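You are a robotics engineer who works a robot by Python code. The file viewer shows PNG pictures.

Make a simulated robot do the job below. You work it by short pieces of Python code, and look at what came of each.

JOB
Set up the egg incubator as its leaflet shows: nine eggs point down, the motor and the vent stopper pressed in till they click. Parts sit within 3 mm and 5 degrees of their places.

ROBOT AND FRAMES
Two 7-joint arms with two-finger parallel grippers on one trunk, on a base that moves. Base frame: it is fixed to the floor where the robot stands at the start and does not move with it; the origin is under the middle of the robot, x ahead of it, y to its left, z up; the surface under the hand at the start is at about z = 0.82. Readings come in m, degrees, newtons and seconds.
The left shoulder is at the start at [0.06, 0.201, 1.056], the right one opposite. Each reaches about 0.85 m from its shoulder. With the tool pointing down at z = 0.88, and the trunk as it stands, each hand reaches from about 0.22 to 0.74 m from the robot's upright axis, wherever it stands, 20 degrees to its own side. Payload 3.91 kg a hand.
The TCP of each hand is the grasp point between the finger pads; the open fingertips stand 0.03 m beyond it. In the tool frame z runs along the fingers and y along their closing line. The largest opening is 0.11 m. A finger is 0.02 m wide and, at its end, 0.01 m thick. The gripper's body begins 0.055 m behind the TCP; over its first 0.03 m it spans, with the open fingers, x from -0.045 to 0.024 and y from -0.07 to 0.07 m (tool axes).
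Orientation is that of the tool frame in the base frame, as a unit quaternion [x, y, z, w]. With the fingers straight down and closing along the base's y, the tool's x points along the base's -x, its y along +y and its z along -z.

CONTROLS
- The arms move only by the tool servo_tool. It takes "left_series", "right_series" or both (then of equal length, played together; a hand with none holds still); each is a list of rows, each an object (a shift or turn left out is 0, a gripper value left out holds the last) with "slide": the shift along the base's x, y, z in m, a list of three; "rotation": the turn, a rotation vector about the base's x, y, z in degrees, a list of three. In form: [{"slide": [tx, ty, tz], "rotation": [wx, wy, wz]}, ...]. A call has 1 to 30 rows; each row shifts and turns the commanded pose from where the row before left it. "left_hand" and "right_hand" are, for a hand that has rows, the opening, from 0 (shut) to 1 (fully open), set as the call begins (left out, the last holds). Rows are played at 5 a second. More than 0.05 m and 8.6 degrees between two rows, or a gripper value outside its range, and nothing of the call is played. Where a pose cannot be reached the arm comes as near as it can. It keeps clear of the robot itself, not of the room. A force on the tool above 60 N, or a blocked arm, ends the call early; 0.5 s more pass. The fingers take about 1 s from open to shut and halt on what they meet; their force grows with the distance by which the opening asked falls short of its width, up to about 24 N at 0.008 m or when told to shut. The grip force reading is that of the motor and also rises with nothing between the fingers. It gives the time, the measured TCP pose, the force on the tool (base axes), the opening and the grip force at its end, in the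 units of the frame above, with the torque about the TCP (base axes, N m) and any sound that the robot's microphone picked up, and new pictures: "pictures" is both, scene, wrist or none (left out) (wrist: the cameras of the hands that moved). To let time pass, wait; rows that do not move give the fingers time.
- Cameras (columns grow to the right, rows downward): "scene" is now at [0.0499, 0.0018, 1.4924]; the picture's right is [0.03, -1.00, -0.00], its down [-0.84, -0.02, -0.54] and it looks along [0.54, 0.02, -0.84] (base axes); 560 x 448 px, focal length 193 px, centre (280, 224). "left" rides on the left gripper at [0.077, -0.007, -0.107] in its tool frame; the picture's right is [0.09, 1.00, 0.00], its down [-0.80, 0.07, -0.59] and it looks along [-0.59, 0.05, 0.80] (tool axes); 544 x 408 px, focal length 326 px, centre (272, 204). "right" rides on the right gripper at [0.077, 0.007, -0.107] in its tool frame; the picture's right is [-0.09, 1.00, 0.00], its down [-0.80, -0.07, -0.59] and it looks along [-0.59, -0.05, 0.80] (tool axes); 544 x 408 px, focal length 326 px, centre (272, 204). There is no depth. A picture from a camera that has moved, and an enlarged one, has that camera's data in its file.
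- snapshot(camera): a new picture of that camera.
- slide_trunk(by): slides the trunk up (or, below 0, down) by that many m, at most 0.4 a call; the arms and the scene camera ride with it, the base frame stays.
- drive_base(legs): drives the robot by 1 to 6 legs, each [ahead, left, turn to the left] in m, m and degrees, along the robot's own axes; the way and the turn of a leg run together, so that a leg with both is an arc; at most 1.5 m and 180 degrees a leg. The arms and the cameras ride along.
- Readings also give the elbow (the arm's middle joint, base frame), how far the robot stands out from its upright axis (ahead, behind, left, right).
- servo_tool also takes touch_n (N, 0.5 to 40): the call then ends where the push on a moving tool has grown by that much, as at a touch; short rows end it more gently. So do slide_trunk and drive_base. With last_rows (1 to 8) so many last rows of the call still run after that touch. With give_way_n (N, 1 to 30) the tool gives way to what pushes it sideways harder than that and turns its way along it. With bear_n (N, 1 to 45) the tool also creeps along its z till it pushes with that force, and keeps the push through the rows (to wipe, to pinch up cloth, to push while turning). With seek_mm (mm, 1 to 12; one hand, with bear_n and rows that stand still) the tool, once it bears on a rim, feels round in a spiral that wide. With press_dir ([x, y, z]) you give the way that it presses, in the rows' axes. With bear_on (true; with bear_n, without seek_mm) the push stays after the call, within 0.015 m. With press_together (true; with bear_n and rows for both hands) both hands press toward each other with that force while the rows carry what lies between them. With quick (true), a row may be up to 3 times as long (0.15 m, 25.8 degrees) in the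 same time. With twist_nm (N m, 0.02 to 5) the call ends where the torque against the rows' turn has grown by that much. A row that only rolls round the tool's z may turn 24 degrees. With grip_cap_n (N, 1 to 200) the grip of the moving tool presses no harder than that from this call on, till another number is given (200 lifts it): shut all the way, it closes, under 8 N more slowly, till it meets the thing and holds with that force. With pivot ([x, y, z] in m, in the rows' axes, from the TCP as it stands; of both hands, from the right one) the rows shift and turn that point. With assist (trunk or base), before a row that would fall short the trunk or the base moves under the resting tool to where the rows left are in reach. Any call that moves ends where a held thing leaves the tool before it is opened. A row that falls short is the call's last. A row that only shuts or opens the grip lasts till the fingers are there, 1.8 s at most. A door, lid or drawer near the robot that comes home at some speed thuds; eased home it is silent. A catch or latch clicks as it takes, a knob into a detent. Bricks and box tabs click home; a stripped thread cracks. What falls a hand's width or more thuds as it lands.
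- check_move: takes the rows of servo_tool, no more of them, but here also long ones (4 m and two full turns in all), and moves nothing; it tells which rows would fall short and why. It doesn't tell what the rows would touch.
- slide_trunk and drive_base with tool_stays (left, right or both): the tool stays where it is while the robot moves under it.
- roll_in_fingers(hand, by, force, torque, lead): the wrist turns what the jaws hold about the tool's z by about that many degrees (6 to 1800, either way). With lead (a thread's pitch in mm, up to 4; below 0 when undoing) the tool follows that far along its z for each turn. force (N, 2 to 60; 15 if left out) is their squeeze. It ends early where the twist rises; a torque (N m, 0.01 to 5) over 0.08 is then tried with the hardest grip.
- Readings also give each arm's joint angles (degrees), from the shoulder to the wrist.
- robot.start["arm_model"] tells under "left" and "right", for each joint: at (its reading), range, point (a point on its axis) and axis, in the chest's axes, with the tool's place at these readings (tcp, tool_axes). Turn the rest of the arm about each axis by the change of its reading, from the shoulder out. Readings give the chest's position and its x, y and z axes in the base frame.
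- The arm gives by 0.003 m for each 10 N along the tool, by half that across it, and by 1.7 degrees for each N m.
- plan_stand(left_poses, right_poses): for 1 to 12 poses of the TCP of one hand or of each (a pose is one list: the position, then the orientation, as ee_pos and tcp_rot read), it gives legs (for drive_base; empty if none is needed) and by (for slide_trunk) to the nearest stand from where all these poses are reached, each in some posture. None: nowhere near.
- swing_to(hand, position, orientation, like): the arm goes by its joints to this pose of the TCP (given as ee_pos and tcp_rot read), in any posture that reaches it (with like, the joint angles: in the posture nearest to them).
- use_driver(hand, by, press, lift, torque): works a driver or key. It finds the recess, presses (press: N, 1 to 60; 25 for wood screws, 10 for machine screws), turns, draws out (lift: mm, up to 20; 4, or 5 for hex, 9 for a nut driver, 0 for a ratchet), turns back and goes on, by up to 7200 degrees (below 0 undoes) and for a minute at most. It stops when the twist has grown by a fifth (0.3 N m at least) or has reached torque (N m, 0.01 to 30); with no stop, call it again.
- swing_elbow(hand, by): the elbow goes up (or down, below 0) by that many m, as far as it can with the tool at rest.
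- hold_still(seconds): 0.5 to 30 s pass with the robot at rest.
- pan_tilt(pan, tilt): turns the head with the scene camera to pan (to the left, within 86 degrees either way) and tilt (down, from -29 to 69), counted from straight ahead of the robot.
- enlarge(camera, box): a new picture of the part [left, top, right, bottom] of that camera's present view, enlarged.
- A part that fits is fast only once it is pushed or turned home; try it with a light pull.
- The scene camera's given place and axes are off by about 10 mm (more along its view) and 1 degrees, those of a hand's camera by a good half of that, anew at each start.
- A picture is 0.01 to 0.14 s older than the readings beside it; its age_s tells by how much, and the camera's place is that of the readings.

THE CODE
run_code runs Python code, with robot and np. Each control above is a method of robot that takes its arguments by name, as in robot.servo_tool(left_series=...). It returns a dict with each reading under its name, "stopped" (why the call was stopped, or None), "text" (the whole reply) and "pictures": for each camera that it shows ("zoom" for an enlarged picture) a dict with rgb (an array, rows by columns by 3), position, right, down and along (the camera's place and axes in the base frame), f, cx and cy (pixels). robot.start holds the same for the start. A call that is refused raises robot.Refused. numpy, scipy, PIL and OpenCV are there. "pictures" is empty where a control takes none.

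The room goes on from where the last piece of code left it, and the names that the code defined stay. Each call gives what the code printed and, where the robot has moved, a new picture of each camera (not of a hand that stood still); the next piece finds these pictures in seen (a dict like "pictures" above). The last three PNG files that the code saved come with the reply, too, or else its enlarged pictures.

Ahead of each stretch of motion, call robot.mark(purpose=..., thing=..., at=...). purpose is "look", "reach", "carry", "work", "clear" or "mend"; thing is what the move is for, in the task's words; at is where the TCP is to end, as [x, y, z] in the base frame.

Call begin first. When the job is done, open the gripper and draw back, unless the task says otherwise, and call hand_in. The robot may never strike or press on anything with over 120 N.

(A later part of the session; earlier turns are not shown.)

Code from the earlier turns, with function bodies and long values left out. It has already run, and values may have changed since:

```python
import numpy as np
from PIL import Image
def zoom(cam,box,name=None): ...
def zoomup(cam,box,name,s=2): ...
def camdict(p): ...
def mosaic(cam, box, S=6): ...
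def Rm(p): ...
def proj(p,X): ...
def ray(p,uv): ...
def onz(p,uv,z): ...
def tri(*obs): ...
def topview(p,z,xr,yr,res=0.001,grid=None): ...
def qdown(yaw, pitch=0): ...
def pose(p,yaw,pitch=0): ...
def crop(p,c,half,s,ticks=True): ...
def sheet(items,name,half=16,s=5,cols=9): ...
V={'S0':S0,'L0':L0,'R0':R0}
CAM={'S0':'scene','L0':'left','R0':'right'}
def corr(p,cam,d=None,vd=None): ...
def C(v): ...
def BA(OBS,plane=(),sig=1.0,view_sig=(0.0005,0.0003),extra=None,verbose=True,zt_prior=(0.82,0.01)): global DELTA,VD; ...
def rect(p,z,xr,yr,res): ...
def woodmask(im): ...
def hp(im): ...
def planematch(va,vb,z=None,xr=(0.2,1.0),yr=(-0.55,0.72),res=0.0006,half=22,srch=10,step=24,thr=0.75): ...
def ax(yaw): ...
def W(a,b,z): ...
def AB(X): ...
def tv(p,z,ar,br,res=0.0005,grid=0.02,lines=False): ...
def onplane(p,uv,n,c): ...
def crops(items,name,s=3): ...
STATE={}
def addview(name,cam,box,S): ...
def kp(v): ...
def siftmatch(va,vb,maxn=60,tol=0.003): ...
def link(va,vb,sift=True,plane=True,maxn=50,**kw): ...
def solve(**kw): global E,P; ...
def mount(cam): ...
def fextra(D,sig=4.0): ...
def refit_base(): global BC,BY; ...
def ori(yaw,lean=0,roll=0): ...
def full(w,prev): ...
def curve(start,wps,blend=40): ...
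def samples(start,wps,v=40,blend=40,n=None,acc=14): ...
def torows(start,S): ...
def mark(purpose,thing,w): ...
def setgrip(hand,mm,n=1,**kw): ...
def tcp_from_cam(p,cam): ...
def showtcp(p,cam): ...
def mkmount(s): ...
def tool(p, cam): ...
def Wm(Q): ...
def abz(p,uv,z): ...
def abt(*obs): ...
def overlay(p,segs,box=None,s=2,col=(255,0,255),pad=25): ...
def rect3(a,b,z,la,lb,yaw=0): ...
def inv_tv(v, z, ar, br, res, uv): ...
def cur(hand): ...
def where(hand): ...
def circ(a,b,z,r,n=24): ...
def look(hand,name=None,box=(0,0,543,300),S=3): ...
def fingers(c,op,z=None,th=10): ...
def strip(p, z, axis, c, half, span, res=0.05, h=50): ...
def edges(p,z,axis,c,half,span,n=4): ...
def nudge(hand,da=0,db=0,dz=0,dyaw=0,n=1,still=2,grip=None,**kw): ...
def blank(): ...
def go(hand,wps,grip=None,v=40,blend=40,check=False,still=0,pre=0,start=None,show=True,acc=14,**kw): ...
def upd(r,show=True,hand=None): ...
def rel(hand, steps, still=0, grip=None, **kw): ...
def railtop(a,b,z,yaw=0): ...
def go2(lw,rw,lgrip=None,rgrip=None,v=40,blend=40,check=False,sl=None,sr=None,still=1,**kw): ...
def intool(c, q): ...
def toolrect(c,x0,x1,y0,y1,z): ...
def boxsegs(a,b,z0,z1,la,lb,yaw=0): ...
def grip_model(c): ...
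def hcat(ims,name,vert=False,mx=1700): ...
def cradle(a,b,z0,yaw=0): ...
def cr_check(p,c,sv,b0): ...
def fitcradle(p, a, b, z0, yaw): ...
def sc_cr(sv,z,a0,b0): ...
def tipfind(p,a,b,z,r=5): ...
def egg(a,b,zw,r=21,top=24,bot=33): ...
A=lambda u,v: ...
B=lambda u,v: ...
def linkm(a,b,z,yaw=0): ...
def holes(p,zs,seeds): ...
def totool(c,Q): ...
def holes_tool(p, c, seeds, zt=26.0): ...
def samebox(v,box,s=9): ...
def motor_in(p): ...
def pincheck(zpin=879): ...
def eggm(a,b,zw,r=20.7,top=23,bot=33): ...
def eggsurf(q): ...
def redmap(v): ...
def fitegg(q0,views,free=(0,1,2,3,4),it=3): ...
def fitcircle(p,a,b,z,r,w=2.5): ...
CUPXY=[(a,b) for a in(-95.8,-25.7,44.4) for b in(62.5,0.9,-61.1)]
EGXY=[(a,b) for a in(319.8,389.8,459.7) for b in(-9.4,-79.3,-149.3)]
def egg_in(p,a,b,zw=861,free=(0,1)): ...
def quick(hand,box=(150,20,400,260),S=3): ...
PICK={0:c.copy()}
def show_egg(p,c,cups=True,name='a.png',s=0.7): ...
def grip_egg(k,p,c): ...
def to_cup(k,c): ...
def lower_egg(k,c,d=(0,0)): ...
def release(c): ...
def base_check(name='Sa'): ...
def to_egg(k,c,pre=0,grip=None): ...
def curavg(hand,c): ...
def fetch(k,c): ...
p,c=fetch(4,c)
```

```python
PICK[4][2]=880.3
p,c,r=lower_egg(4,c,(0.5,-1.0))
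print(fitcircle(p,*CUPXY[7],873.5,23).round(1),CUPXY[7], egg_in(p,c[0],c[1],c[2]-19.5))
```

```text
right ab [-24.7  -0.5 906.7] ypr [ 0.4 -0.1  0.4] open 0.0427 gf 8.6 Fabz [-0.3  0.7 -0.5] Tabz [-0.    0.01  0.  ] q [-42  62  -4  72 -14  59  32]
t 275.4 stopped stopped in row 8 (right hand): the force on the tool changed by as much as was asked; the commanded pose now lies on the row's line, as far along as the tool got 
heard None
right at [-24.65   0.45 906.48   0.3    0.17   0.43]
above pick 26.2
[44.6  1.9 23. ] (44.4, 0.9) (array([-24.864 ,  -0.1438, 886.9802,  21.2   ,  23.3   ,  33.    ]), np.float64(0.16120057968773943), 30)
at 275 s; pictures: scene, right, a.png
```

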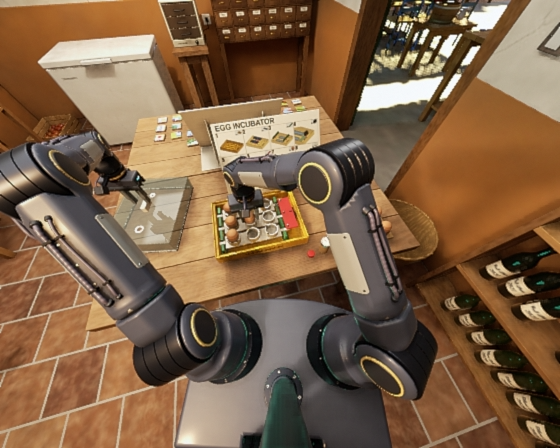

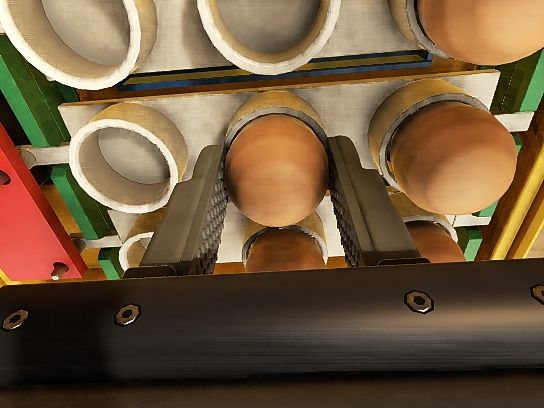

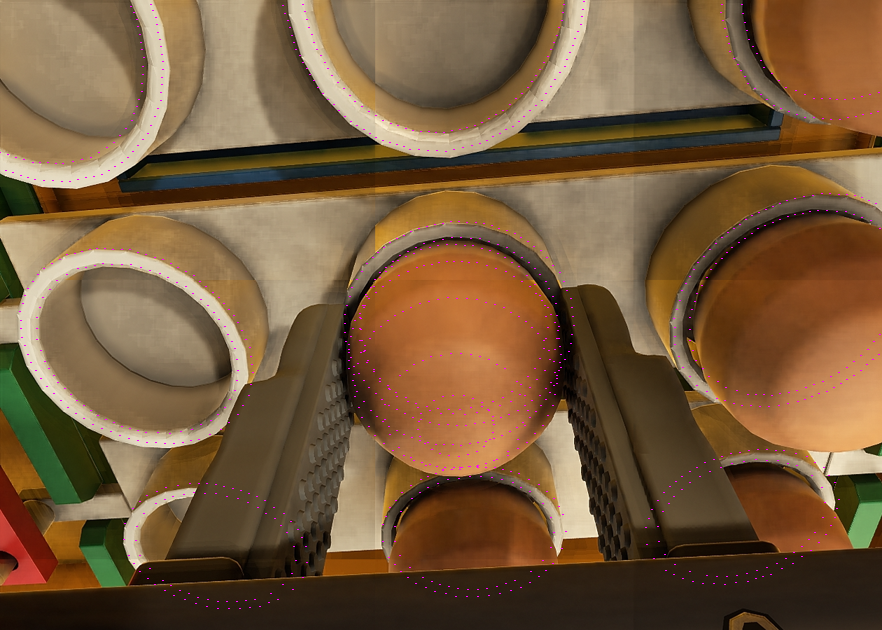

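```python
CUPXY[2]=(-97.0,-61.1); CUPXY[5]=(-26.9,-61.1); CUPXY[8]=(43.2,-61.1)
c=release(c)
p,c=fetch(5,c)
for j in (8,): print(fitcircle(p,*CUPXY[j],873.5,23).round(1),CUPXY[j])
```

```text
right ab [-24.8  -1.7 906.7] ypr [ 0.4 -0.1  0.4] open 0.0564 gf 0.1 Fabz [-0.  -0.2 -0.1] Tabz [ 0.03 -0.    0.  ] q [-42  62  -4  73 -14  59  32]
t 276.2 stopped None 
heard None
right ab [ 390.5 -146.6  880.5] ypr [-0.1  0.1 -0.1] open 0.0564 gf 0.1 Fabz [-0.3  0.3 -0.3] Tabz [ 0.02  0.01 -0.01] q [  2  31 -14 107 -20  40 -15]
t 280.1 stopped None 
heard None
right at [ 390.8  -148.03  880.06   -0.21   -0.04   -0.07]
egg [ 390.7 -149.4] (np.float64(0.10954126247650632), 20) off [-0.1 -1.3]
motor pin [132.   0. 879.]
off [-0.1 -0.4]
right ab [ 390.5 -146.3  880.9] ypr [-0.2  0.1 -0.5] open 0.0426 gf 9.5 Fabz [-0.1  0.2  0.1] Tabz [-0.02 -0.01 -0.01] q [  2  31 -14 107 -20  39 -15]
t 281.4 stopped None 
right at [ 389.22 -149.43  880.31   -0.19   -0.03   -0.36]
in hand [-0.3  0.6]
right ab [-26.8 -60.1 932.7] ypr [ 0.2 -0.1  0.4] open 0.0425 gf 8.7 Fabz [ 0.2 -0.  -1.5] Tabz [-0.02 -0.01  0.01] q [-45  53  -2  86 -15  56  38]
t 285.5 stopped None 
heard None
right at [-27.97 -59.07 932.08   0.16   0.17   0.43]
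egg [-28.2 -59.2] (np.float64(0.14682250748290263), 26) cup (-26.9, -61.1) [-27.9 -60.7  22.4]
[ 42.2 -59.2  22.7] (43.2, -61.1)
at 286 s; pictures: scene, right, a.png, b.png
```

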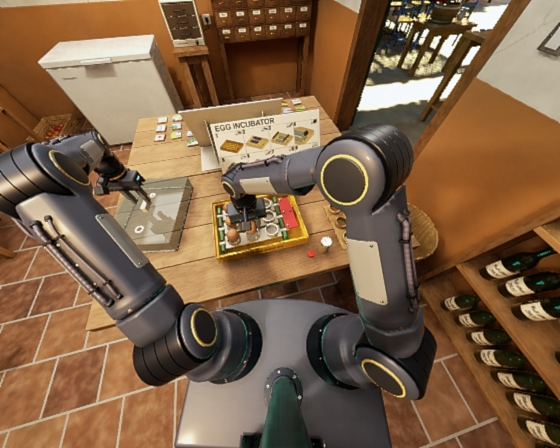

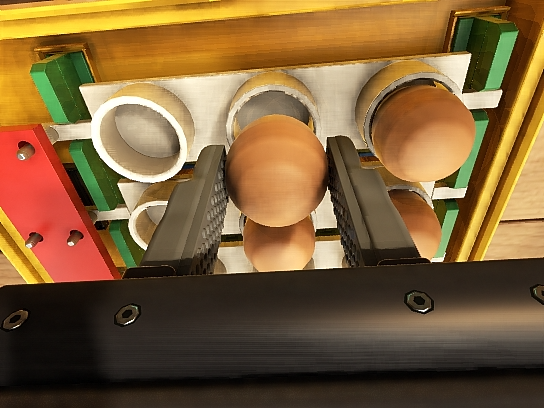

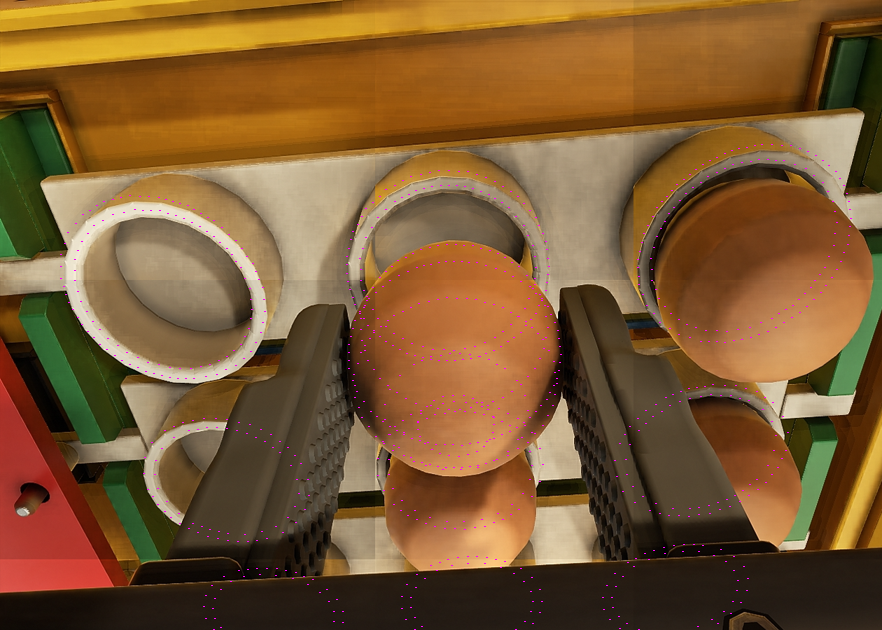

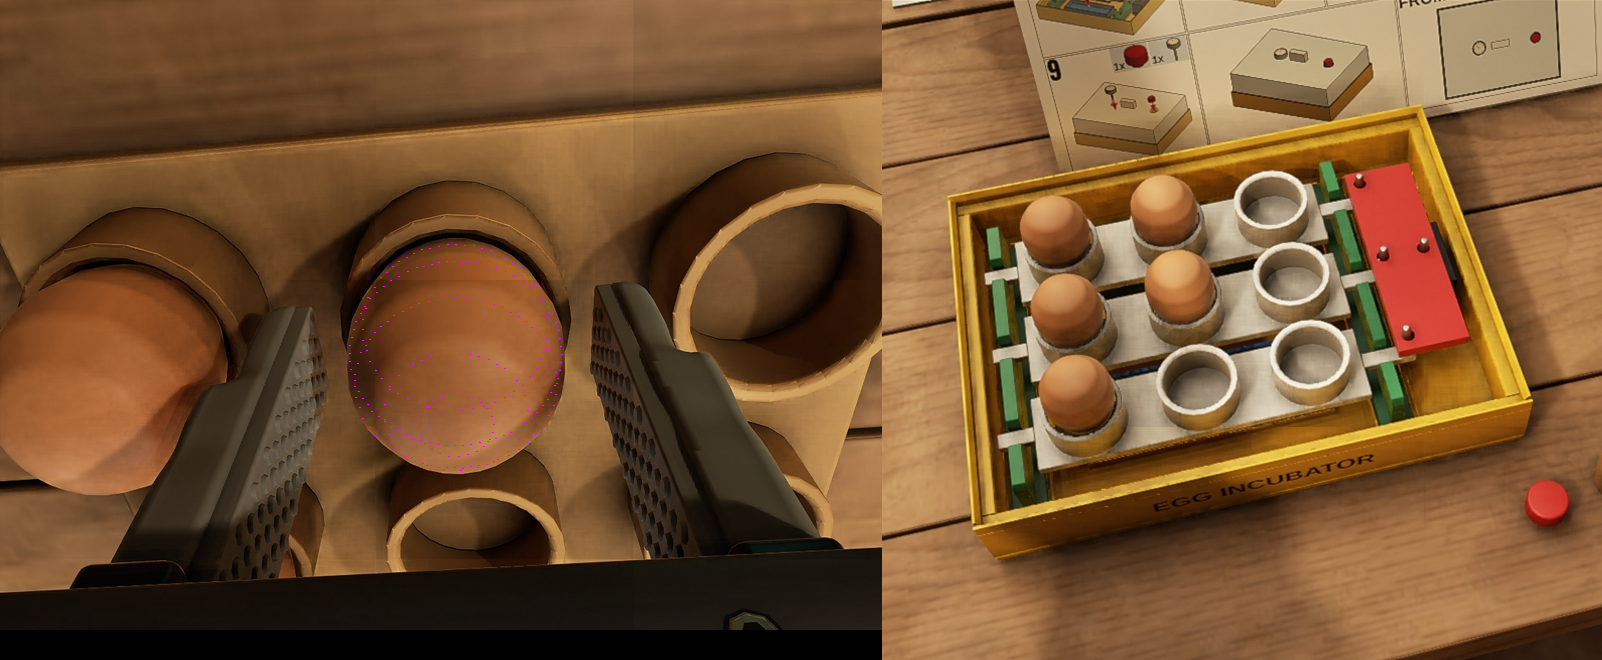

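```python
p,c,r=lower_egg(5,c,(0.3,-0.5))
print(fitcircle(p,*CUPXY[8],873.5,23).round(1),CUPXY[8], egg_in(p,c[0],c[1],c[2]-19.5))
```

```text
right ab [-24.2 -60.1 905.7] ypr [ 0.2 -0.1  0.4] open 0.0425 gf 9.0 Fabz [ 0.4 -0.3  0. ] Tabz [ 0.04 -0.01 -0.03] q [-45  56  -2  87 -16  52  38]
t 287.7 stopped stopped in row 8 (right hand): the force on the tool changed by as much as was asked; the commanded pose now lies on the row's line, as far along as the tool got 
heard None
right at [-26.22 -60.85 906.82   0.17   0.19   0.38]
above pick 26.5
[ 43.2 -59.9  22.6] (43.2, -61.1) (array([-26.5161, -61.147 , 887.3153,  21.2   ,  23.3   ,  33.    ]), np.float64(0.23702173988062758), 29)
at 288 s; pictures: scene, right, a.png
```

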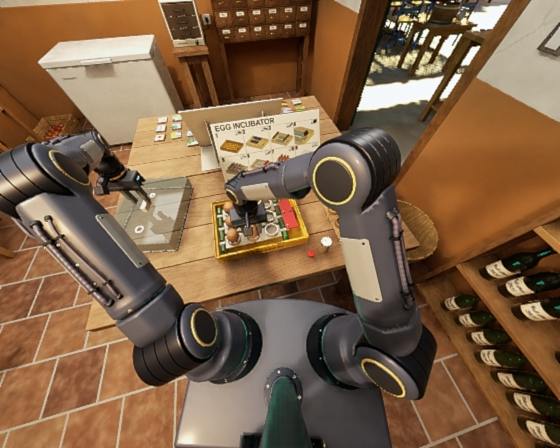

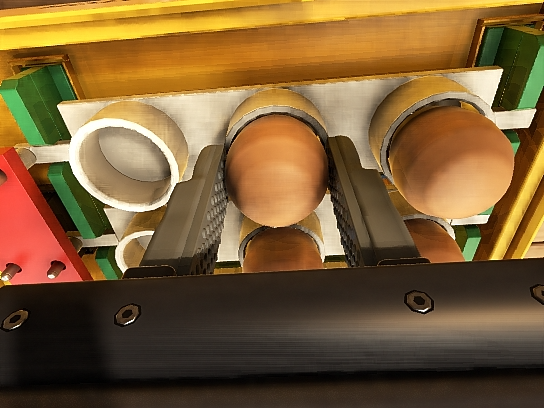

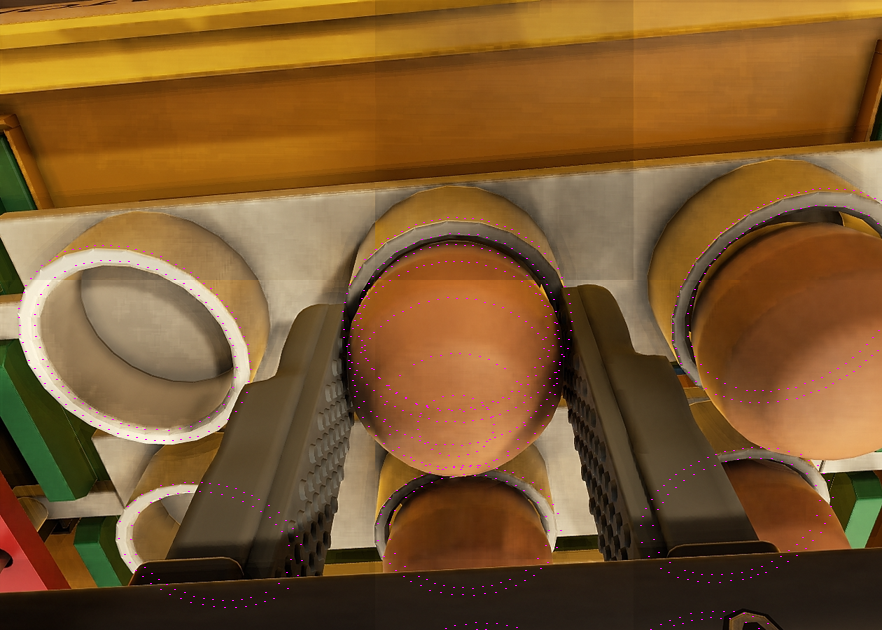

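```python
p6,c6=look('right','E6d',box=(330,40,543,250),S=4)
segs=eggm(-97.0+0.2,-60.2,886.7,21.2)+[circ(-96.8,-60.2,873.5,rr) for rr in (21.3,24.5)]
hcat([overlay(p6,segs,box=(0,0,p6['rgb'].shape[1],p6['rgb'].shape[0]),s=1)],'a.png')
print(egg_in(p6,-97,-60.2,886.7))
```

```text
right at [-26.22 -60.85 906.82   0.17   0.19   0.38]
(array([-97.0135, -59.0545, 886.7   ,  21.2   ,  23.3   ,  33.    ]), np.float64(0.28189819561321666), 33)
at 288 s; pictures: a.png
```

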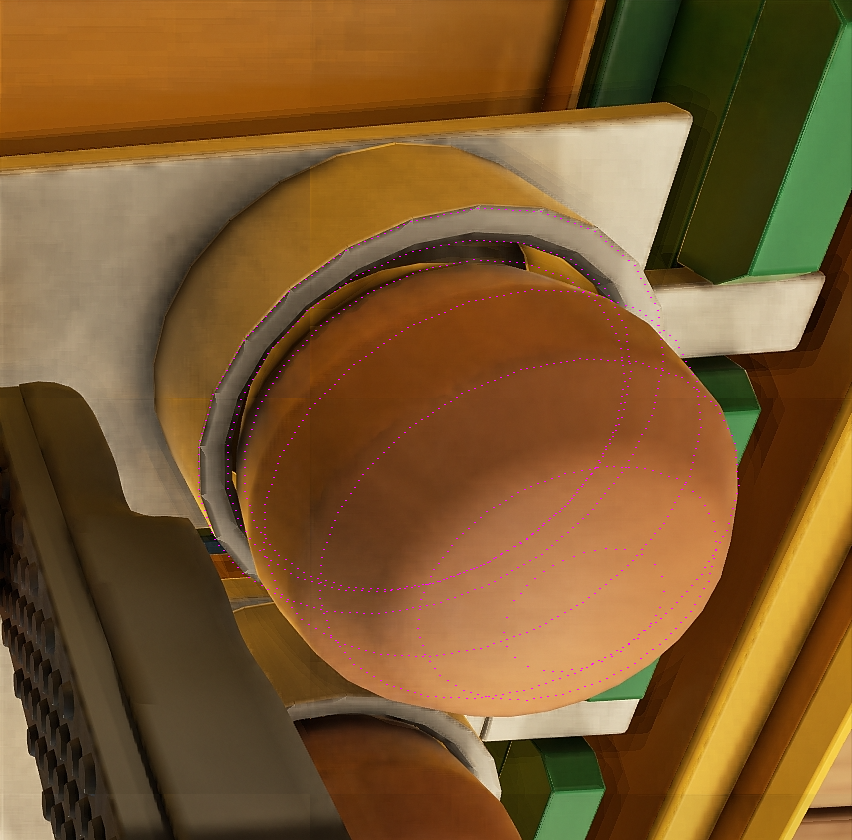

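```python
c=release(c)
p,c=fetch(6,c)
for j in (7,): print(fitcircle(p,*CUPXY[j],873.5,23).round(1),CUPXY[j])
```

```text
right ab [-24.2 -60.2 906. ] ypr [0.2 0.  0.3] open 0.0566 gf 0.1 Fabz [ 0.2  0.1 -0.4] Tabz [ 0.01  0.   -0.02] q [-45  56  -2  87 -16  52  38]
t 288.5 stopped None 
heard None
right ab [458.6  -9.  879.5] ypr [-0.1  0.1 -0.1] open 0.0566 gf 0.0 Fabz [-0.4  0.5  0.4] Tabz [-0.01  0.03 -0.01] q [  8  50  -8  67 -16  59 -20]
t 292.7 stopped None 
heard None
right at [458.3   -8.48 880.03  -0.27   0.01  -0.18]
egg [458.4  -7.8] (np.float64(0.32153201702403444), 14) off [0.1 0.6]
motor pin [132.2   0.1 879. ]
off [ 1.4 -0.2]
right ab [460.   -7.9 880.2] ypr [-0.2 -0.  -0.3] open 0.0425 gf 9.1 Fabz [ 0.1 -0.2  0.1] Tabz [ 0.02 -0.01 -0.01] q [  8  50  -8  67 -16  59 -20]
t 295.3 stopped None 
right at [460.71  -9.01 880.4   -0.19   0.05  -0.32]
in hand [ 0.1 -0.5]
right ab [ 42.9  62.3 932.3] ypr [ 0.2 -0.2  0.6] open 0.0422 gf 8.4 Fabz [ 0.  -0.4 -0.9] Tabz [-0.02 -0.01 -0.03] q [-34  64  -4  60 -14  68  22]
t 299.5 stopped None 
heard None
right at [ 43.21  62.21 933.77   0.21   0.16   0.42]
egg [42.8 61.4] (np.float64(0.10219497000682912), 28) cup (44.4, 62.5) [44.5 61.3 22.1]
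[44.5  1.8 21.2] (44.4, 0.9)
at 299 s; pictures: scene, right, a.png, b.png
```

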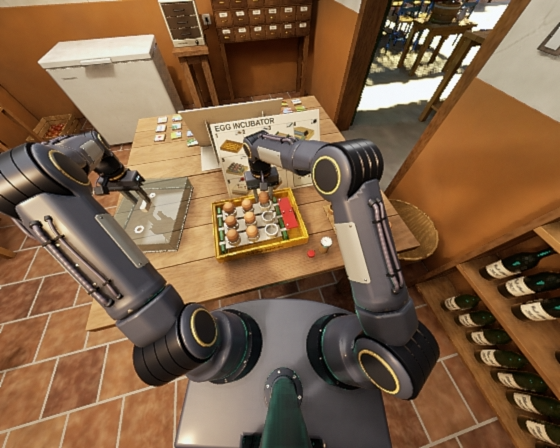

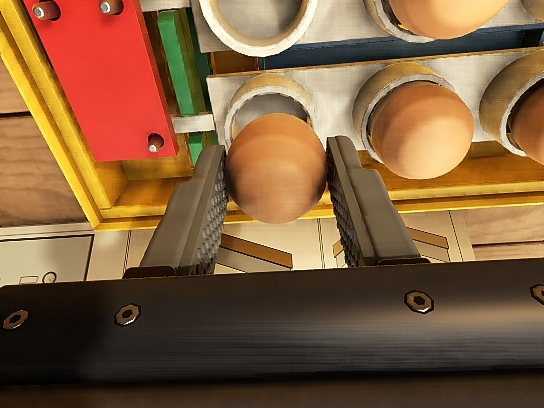

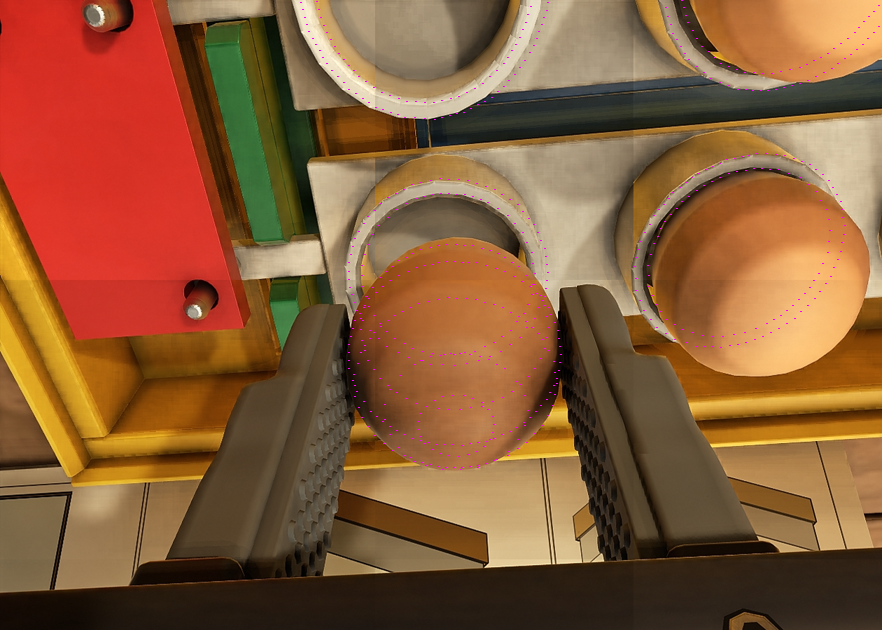

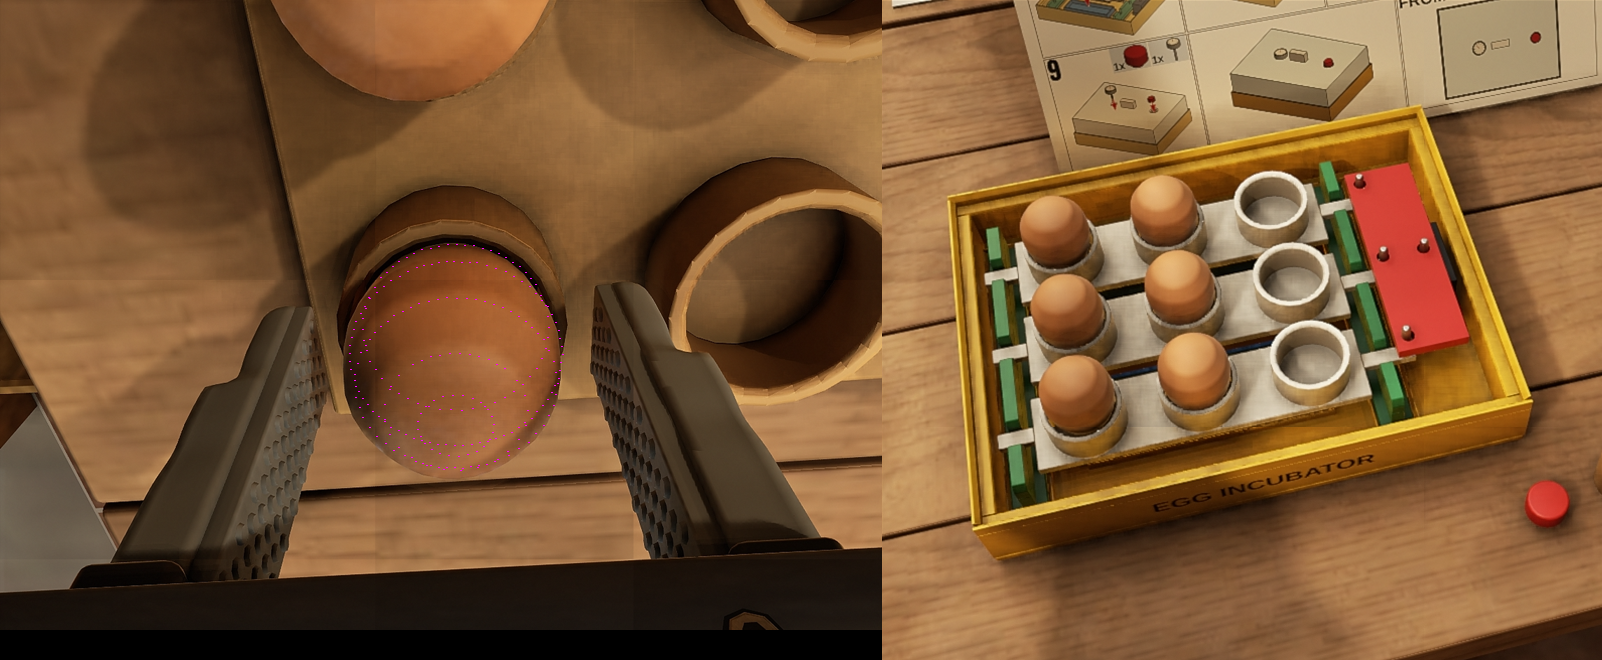

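```python
p,c,r=lower_egg(6,c,(1.3,0.0))
print(egg_in(p,c[0],c[1],c[2]-19.5))
```

```text
right ab [ 44.4  63.8 907.7] ypr [ 0.2 -0.2  0.6] open 0.0422 gf 8.9 Fabz [-0.2  0.7  0. ] Tabz [ 0.03 -0.03  0.01] q [-33  66  -4  60 -14  65  22]
t 301.4 stopped stopped in row 7 (right hand): the force on the tool changed by as much as was asked; the commanded pose now lies on the row's line, as far along as the tool got 
heard None
right at [ 43.55  63.35 908.12   0.16   0.05   0.47]
above pick 27.7
(array([ 43.067 ,  62.081 , 888.6202,  21.2   ,  23.3   ,  33.    ]), np.float64(0.1503036385952778), 22)
at 301 s; pictures: scene, right, a.png
```

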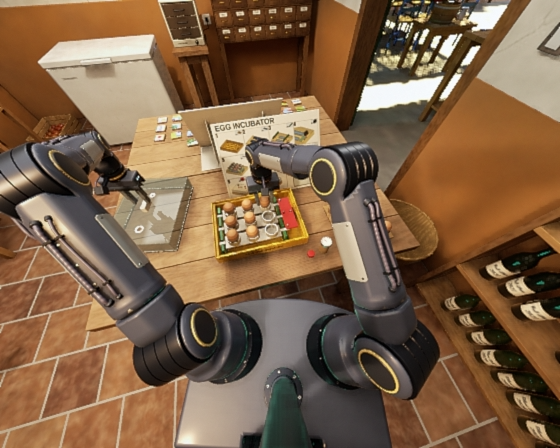

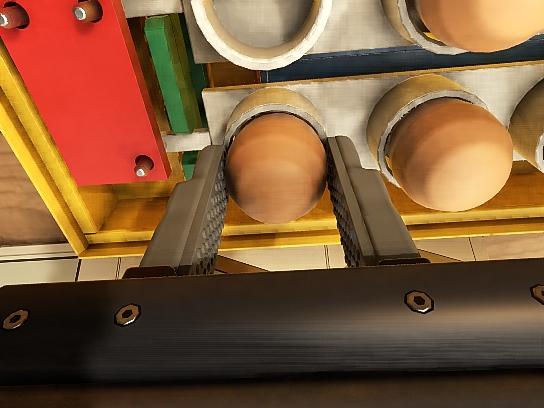

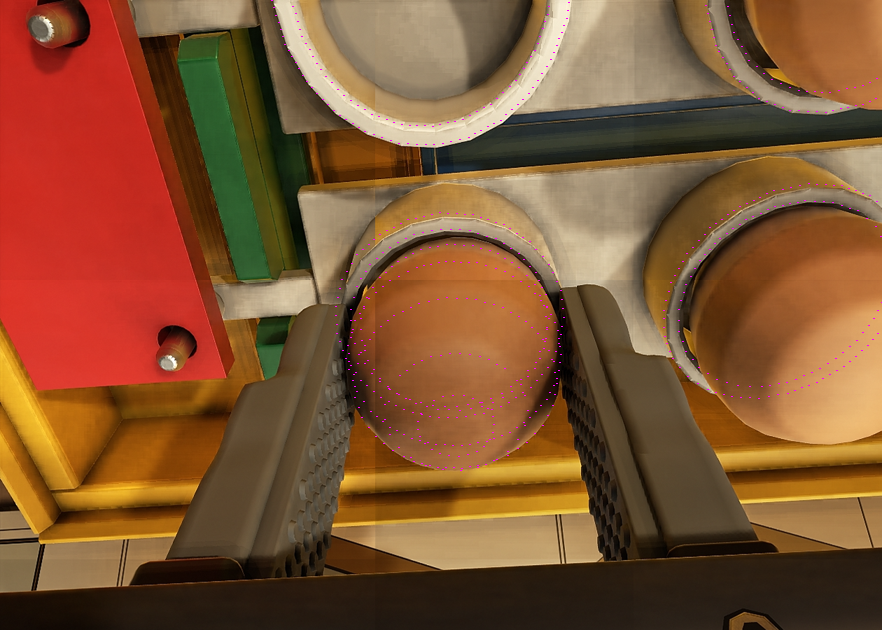

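```python
c=release(c)
pp,cc=look('right','E7r',box=(60,0,543,300),S=3)
p,c=fetch(7,c)
for j in (8,): print(fitcircle(p,*CUPXY[j],873.5,23).round(1),CUPXY[j])
```

```text
right ab [ 44.4  63.8 907.9] ypr [ 0.1 -0.1  0.5] open 0.0564 gf 0.0 Fabz [-0.2 -0.1 -0.1] Tabz [ 0.02  0.01 -0.01] q [-33  66  -4  60 -14  65  22]
t 302.2 stopped None 
heard None
right at [ 43.58  63.42 908.34   0.16  -0.01   0.43]
right ab [461.8 -79.  882.7] ypr [ 0.1  0.2 -0.1] open 0.0564 gf 0.1 Fabz [-0.1 -0.1  0.3] Tabz [ 0.01 -0.02  0.05] q [ 10  41 -10  84 -17  51 -23]
t 306.3 stopped None 
heard None
right at [462.39 -80.02 882.02   0.23  -0.13  -0.01]
egg [460.3 -78.9] (np.float64(0.10545442877008866), 19) off [-2.1  1.1]
motor pin [132.2  -0.1 879. ]
off [-2.1  2. ]
right ab [459.5 -77.4 881.3] ypr [ 0.1  0.1 -0.2] open 0.0427 gf 9.1 Fabz [0.  0.  0.3] Tabz [-0.01 -0.01  0.02] q [  9  41 -10  84 -17  51 -22]
t 307.7 stopped None 
right at [459.06 -78.23 881.87  -0.05  -0.12  -0.18]
in hand [-0.2 -1.2]
right ab [ 43.4   1.7 931.4] ypr [ 0.  -0.1  0.1] open 0.0427 gf 8.7 Fabz [ 1.3  0.3 -0.6] Tabz [0.01 0.   0.02] q [-36  55  -4  78 -15  60  27]
t 311.8 stopped None 
heard None
right at [ 43.4    1.78 932.26  -0.04   0.14   0.2 ]
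egg [43.3  0.3] (np.float64(0.10303154592476313), 28) cup (44.4, 0.9) [44.   0.1 22.1]
[ 43.  -59.8  21.5] (43.2, -61.1)
at 312 s; pictures: scene, right, a.png, b.png
```

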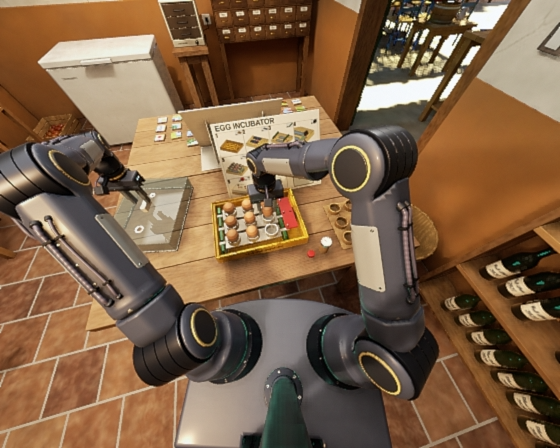

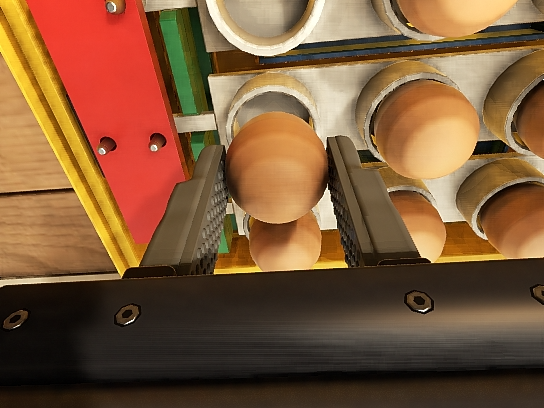

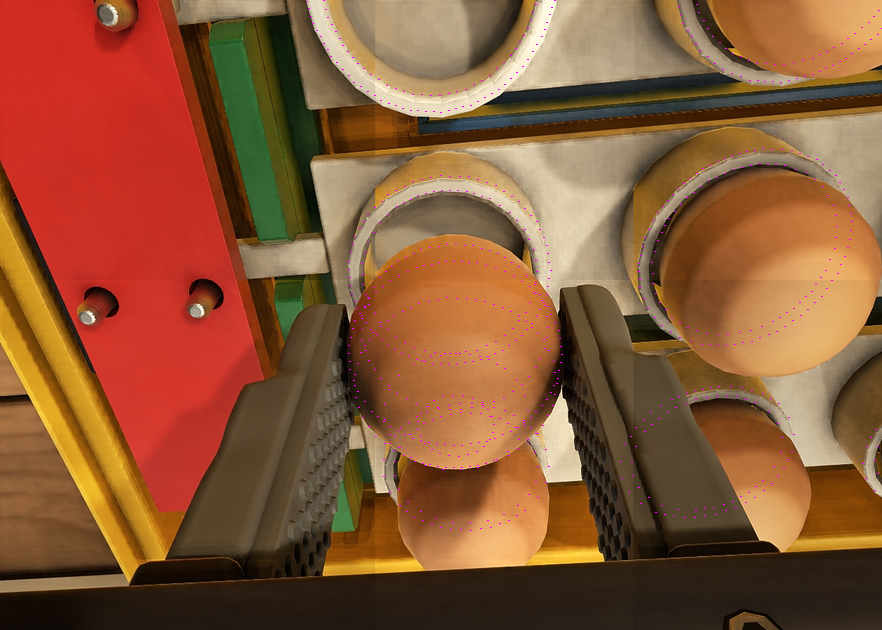

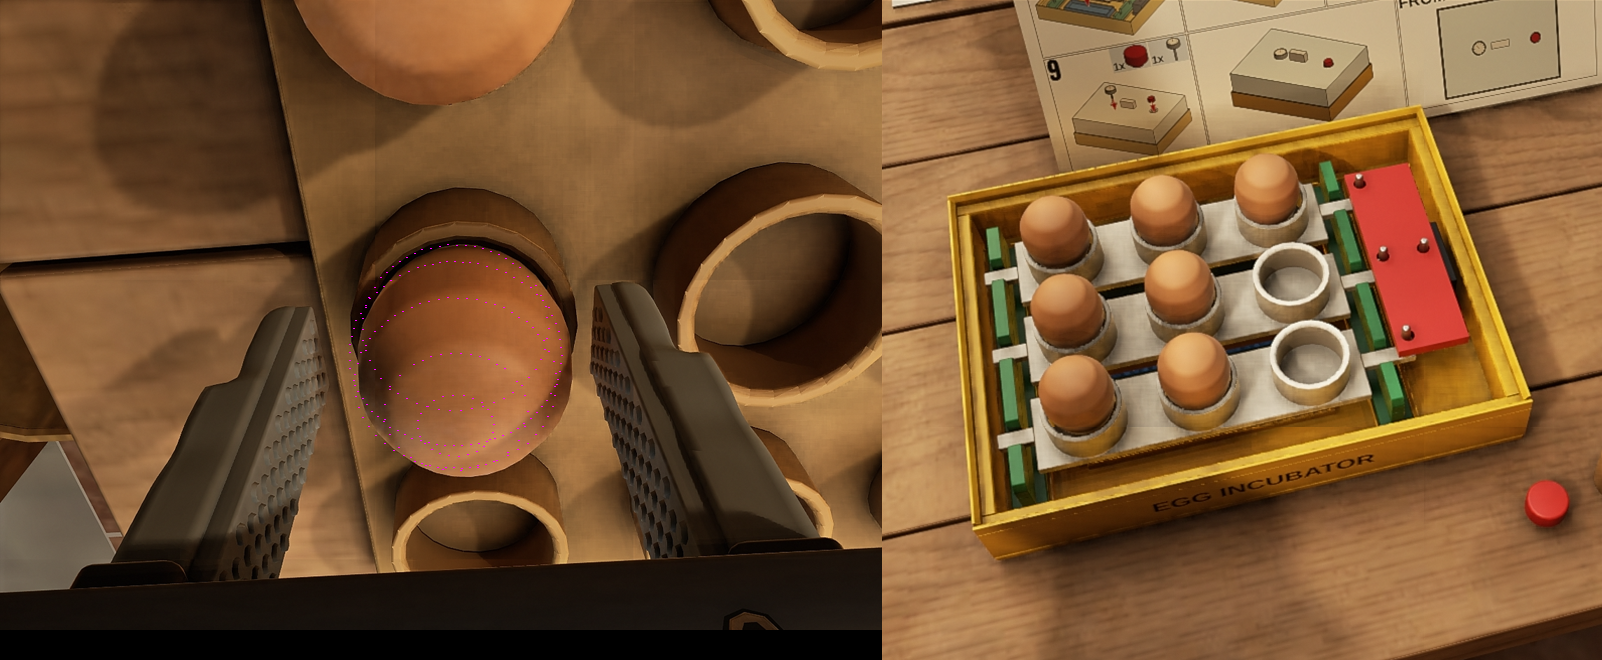

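```python
V['E8o']=mosaic('right',[60,0,543,300],3); CAM['E8o']='right'
p,c,r=lower_egg(7,c,(0.7,0.3))
print(egg_in(p,c[0],c[1],c[2]-20.7))
```

```text
right ab [ 46.    2.2 906.6] ypr [0.  0.  0.1] open 0.0427 gf 9.0 Fabz [ 0.3  0.9 -0.4] Tabz [-0.   -0.03  0.03] q [-36  57  -4  79 -16  56  27]
t 314.0 stopped stopped in row 8 (right hand): the force on the tool changed by as much as was asked; the commanded pose now lies on the row's line, as far along as the tool got 
heard None
right at [ 45.22   0.22 907.71  -0.18   0.09   0.11]
above pick 25.8
(array([ 45.0936,  -1.1815, 887.0131,  21.2   ,  23.3   ,  33.    ]), np.float64(0.2130901794162098), 30)
at 314 s; pictures: scene, right, a.png
```

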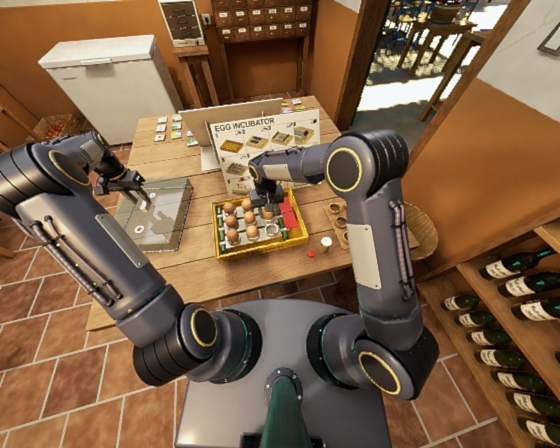

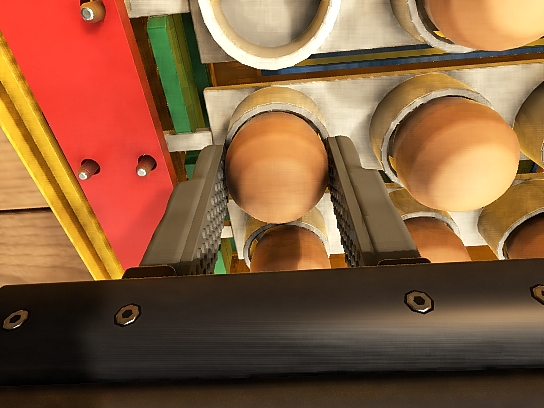

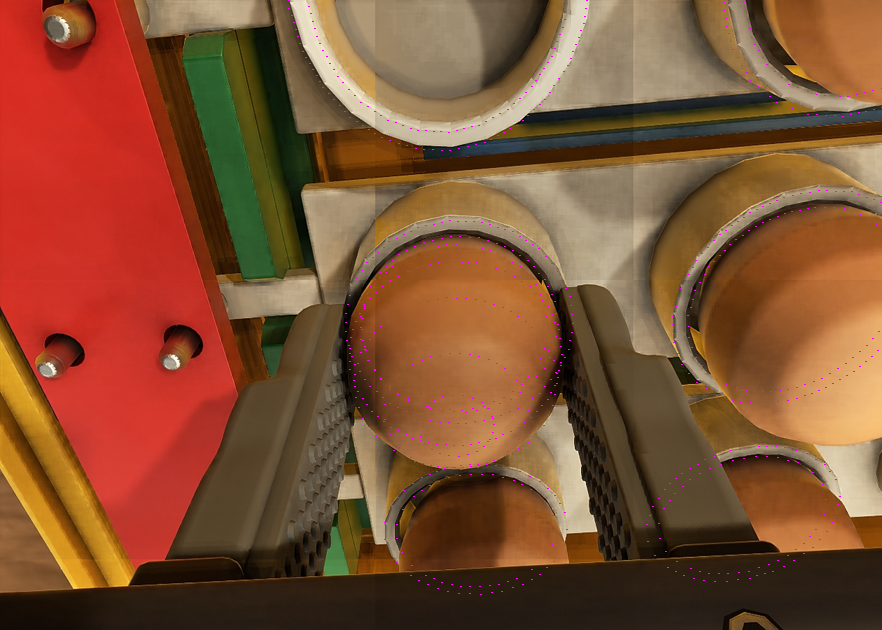

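```python
c=release(c)
pp,cc=look('right','E8r',box=(60,0,543,300),S=3)
p,c=fetch(8,c)
```

```text
right ab [ 45.    2.7 907.4] ypr [0.  0.  0.1] open 0.0565 gf 0.0 Fabz [-0.  -0.1 -0.2] Tabz [-0.   -0.02 -0.05] q [-36  57  -4  78 -16  56  27]
t 314.5 stopped None 
heard None
right at [ 44.09   1.7  907.32  -0.08   0.01  -0.05]
right ab [ 461.6 -150.1  882.2] ypr [0.  0.1 0.2] open 0.0565 gf 0.1 Fabz [0.6 0.3 0.4] Tabz [ 0.    0.   -0.03] q [ 11  32 -13  98 -17  44 -26]
t 318.5 stopped None 
heard None
right at [ 462.36 -149.94  880.46   -0.13   -0.09    0.23]
egg [ 461.9 -150.2] (np.float64(0.09273386928822239), 20) off [-0.4 -0.3]
motor pin [132.1  -0.1 879. ]
off [-0.4  0.7]
right ab [ 462.1 -149.8  882.3] ypr [-0.1 -0.4 -0.1] open 0.0424 gf 8.6 Fabz [0.1 0.  0.2] Tabz [ 0.01 -0.02  0.  ] q [ 11  32 -13  98 -17  44 -26]
t 320.0 stopped None 
right at [ 459.89 -148.73  882.03   -0.04    0.18    0.05]
in hand [-0.2 -0.1]
right ab [ 43.7 -59.4 932.1] ypr [-0.1  0.2  0.1] open 0.0424 gf 8.7 Fabz [ 0.3 -0.8 -0.4] Tabz [0.   0.   0.01] q [-38  48  -3  92 -17  54  32]
t 324.1 stopped None 
heard None
right at [ 42.17 -59.01 931.95  -0.08  -0.26  -0.01]
egg [ 42.2 -59.6] (np.float64(0.10395619746207176), 26) cup (43.2, -61.1) [ 42.7 -61.6  22.3]
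at 324 s; pictures: scene, right, a.png, b.png
```

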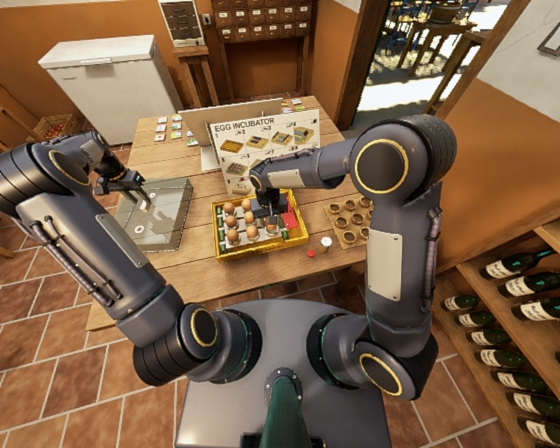

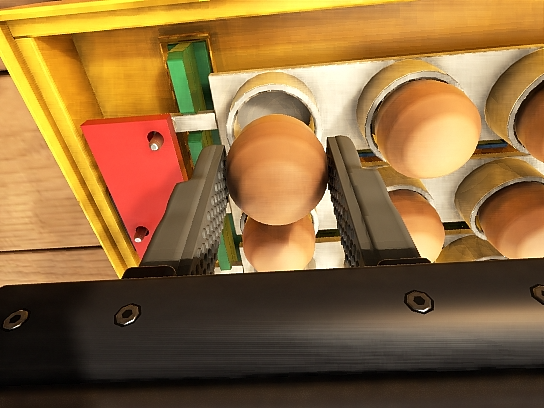

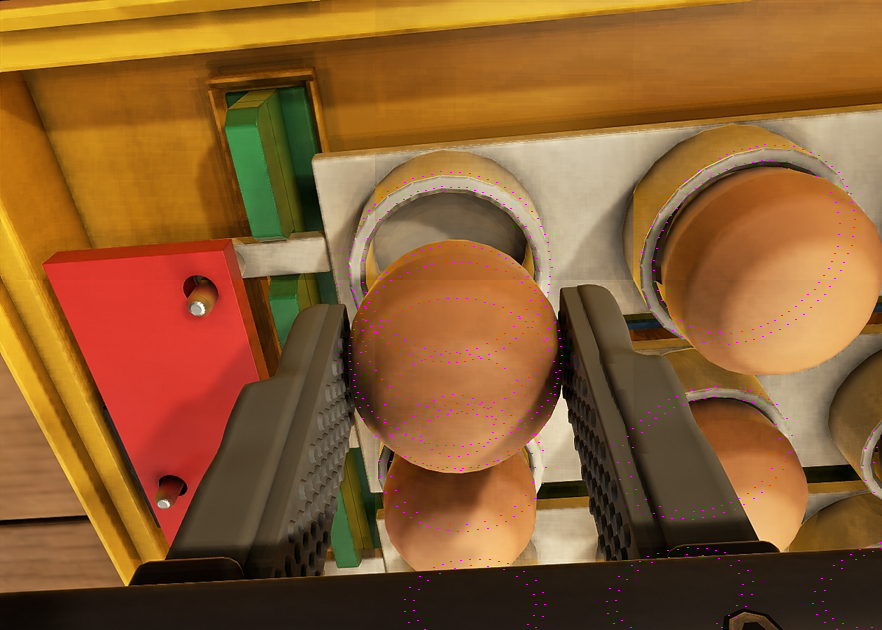

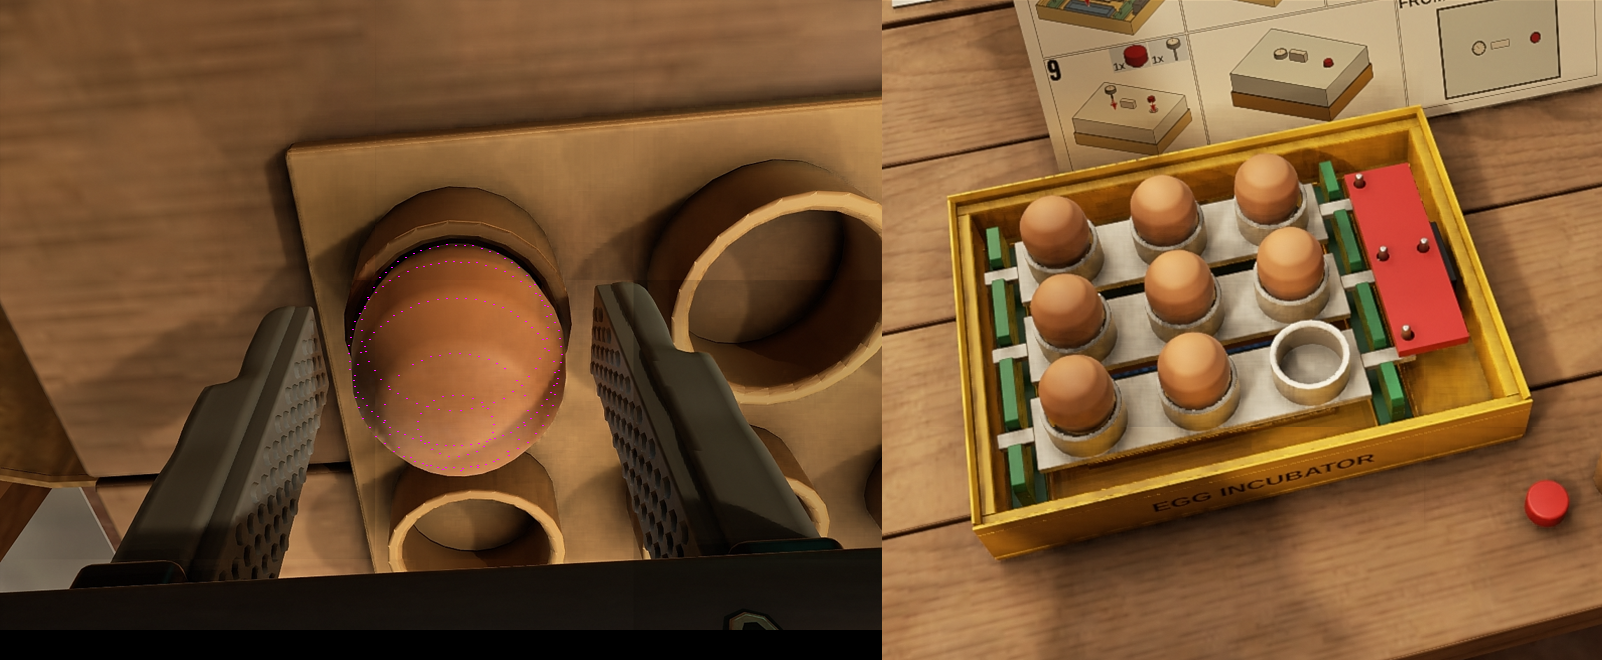

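```python
V['E9o']=mosaic('right',[60,0,543,300],3); CAM['E9o']='right'
p,c,r=lower_egg(8,c,(0.4,-0.7))
print(egg_in(p,c[0],c[1],c[2]-20.7))
```

```text
right ab [ 44.  -59.2 907.4] ypr [-0.1  0.4  0.1] open 0.0424 gf 8.7 Fabz [ 0.2 -1.1 -0.7] Tabz [ 0.   -0.01  0.04] q [-38  50  -3  93 -18  50  33]
t 326.1 stopped stopped in row 8 (right hand): the force on the tool changed by as much as was asked; the commanded pose now lies on the row's line, as far along as the tool got 
heard None
right at [ 43.49 -59.63 908.07  -0.08  -0.26  -0.12]
above pick 26.0
(array([ 43.4662, -60.1043, 887.3707,  21.2   ,  23.3   ,  33.    ]), np.float64(0.2153109109685616), 28)
at 326 s; pictures: scene, right, a.png
```

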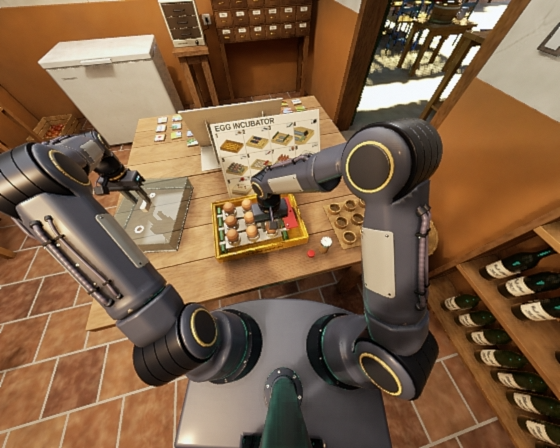

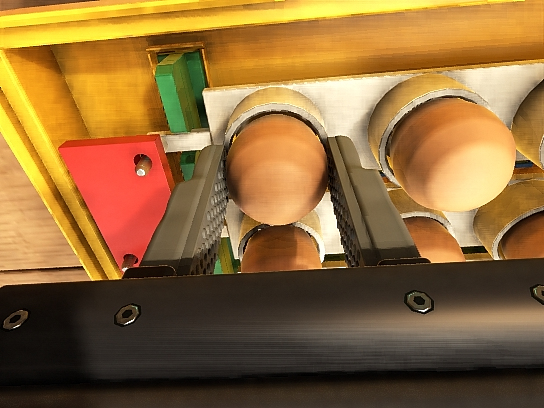

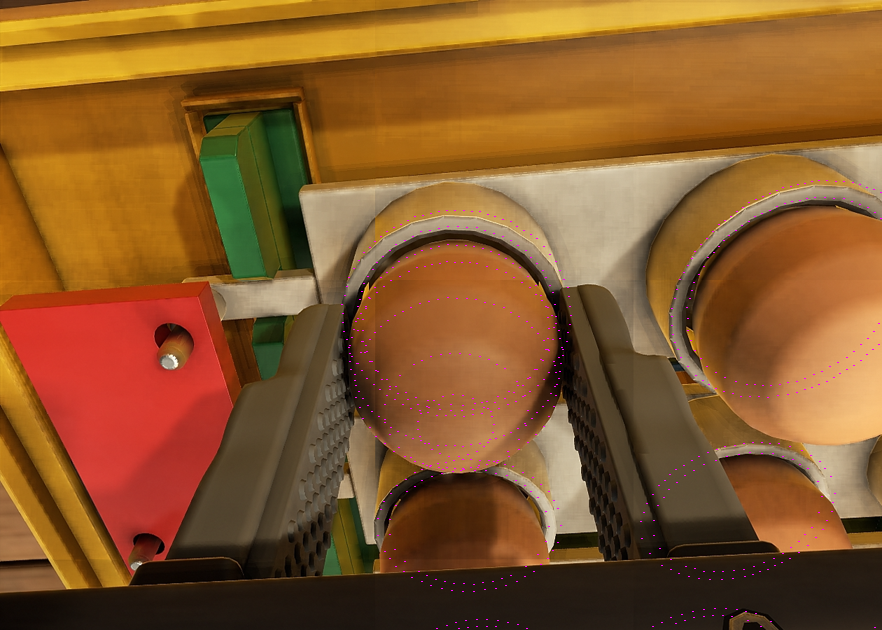

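```python
c=release(c)
pp,cc=look('right','E9r',box=(60,0,543,300),S=3)
c=curavg('right',c)
tgt=(170,-195,945,0,0,0)
mark('reach','vent stopper',tgt)
wps=[(c[0],c[1],962,0,0,0),(150,-175,958,0,0,0),tgt]
go('right',wps,v=38,blend=24,acc=9,start=c,check=True)
r=go('right',wps,v=38,blend=24,acc=9,start=c,still=1); print(r.get('heard'))
p,c=look('right','R60',box=(60,0,480,300),S=3)
im2=base_check('S60')
hcat([Image.fromarray(p['rgb'])],'a.png'); hcat([im2.resize((im2.width*2,im2.height*2),Image.BICUBIC)],'b.png')
```

```text
right ab [ 44.1 -59.3 907.7] ypr [-0.1  0.3 -0. ] open 0.0569 gf 0.1 Fabz [ 0.1  0.1 -0.5] Tabz [ 0.03 -0.   -0.04] q [-38  50  -3  93 -18  50  33]
t 326.7 stopped None 
heard None
right at [ 43.57 -59.77 908.38  -0.08  -0.33  -0.17]
11 rows: every row is in reach
right ab [ 170.7 -195.4  945.4] ypr [ 0.5 -0.3  0.3] open 0.0569 gf 0.0 Fabz [-0.8  0.5  0.2] Tabz [-0.01  0.02 -0.01] q [-31  21  -7 126 -22  44  25]
t 329.5 stopped None 
None
right at [ 168.52 -196.03  945.22    0.41    0.26    0.36]
motor pin [132.2   0.1 879. ]
at 330 s; pictures: scene, right, a.png, b.png
```

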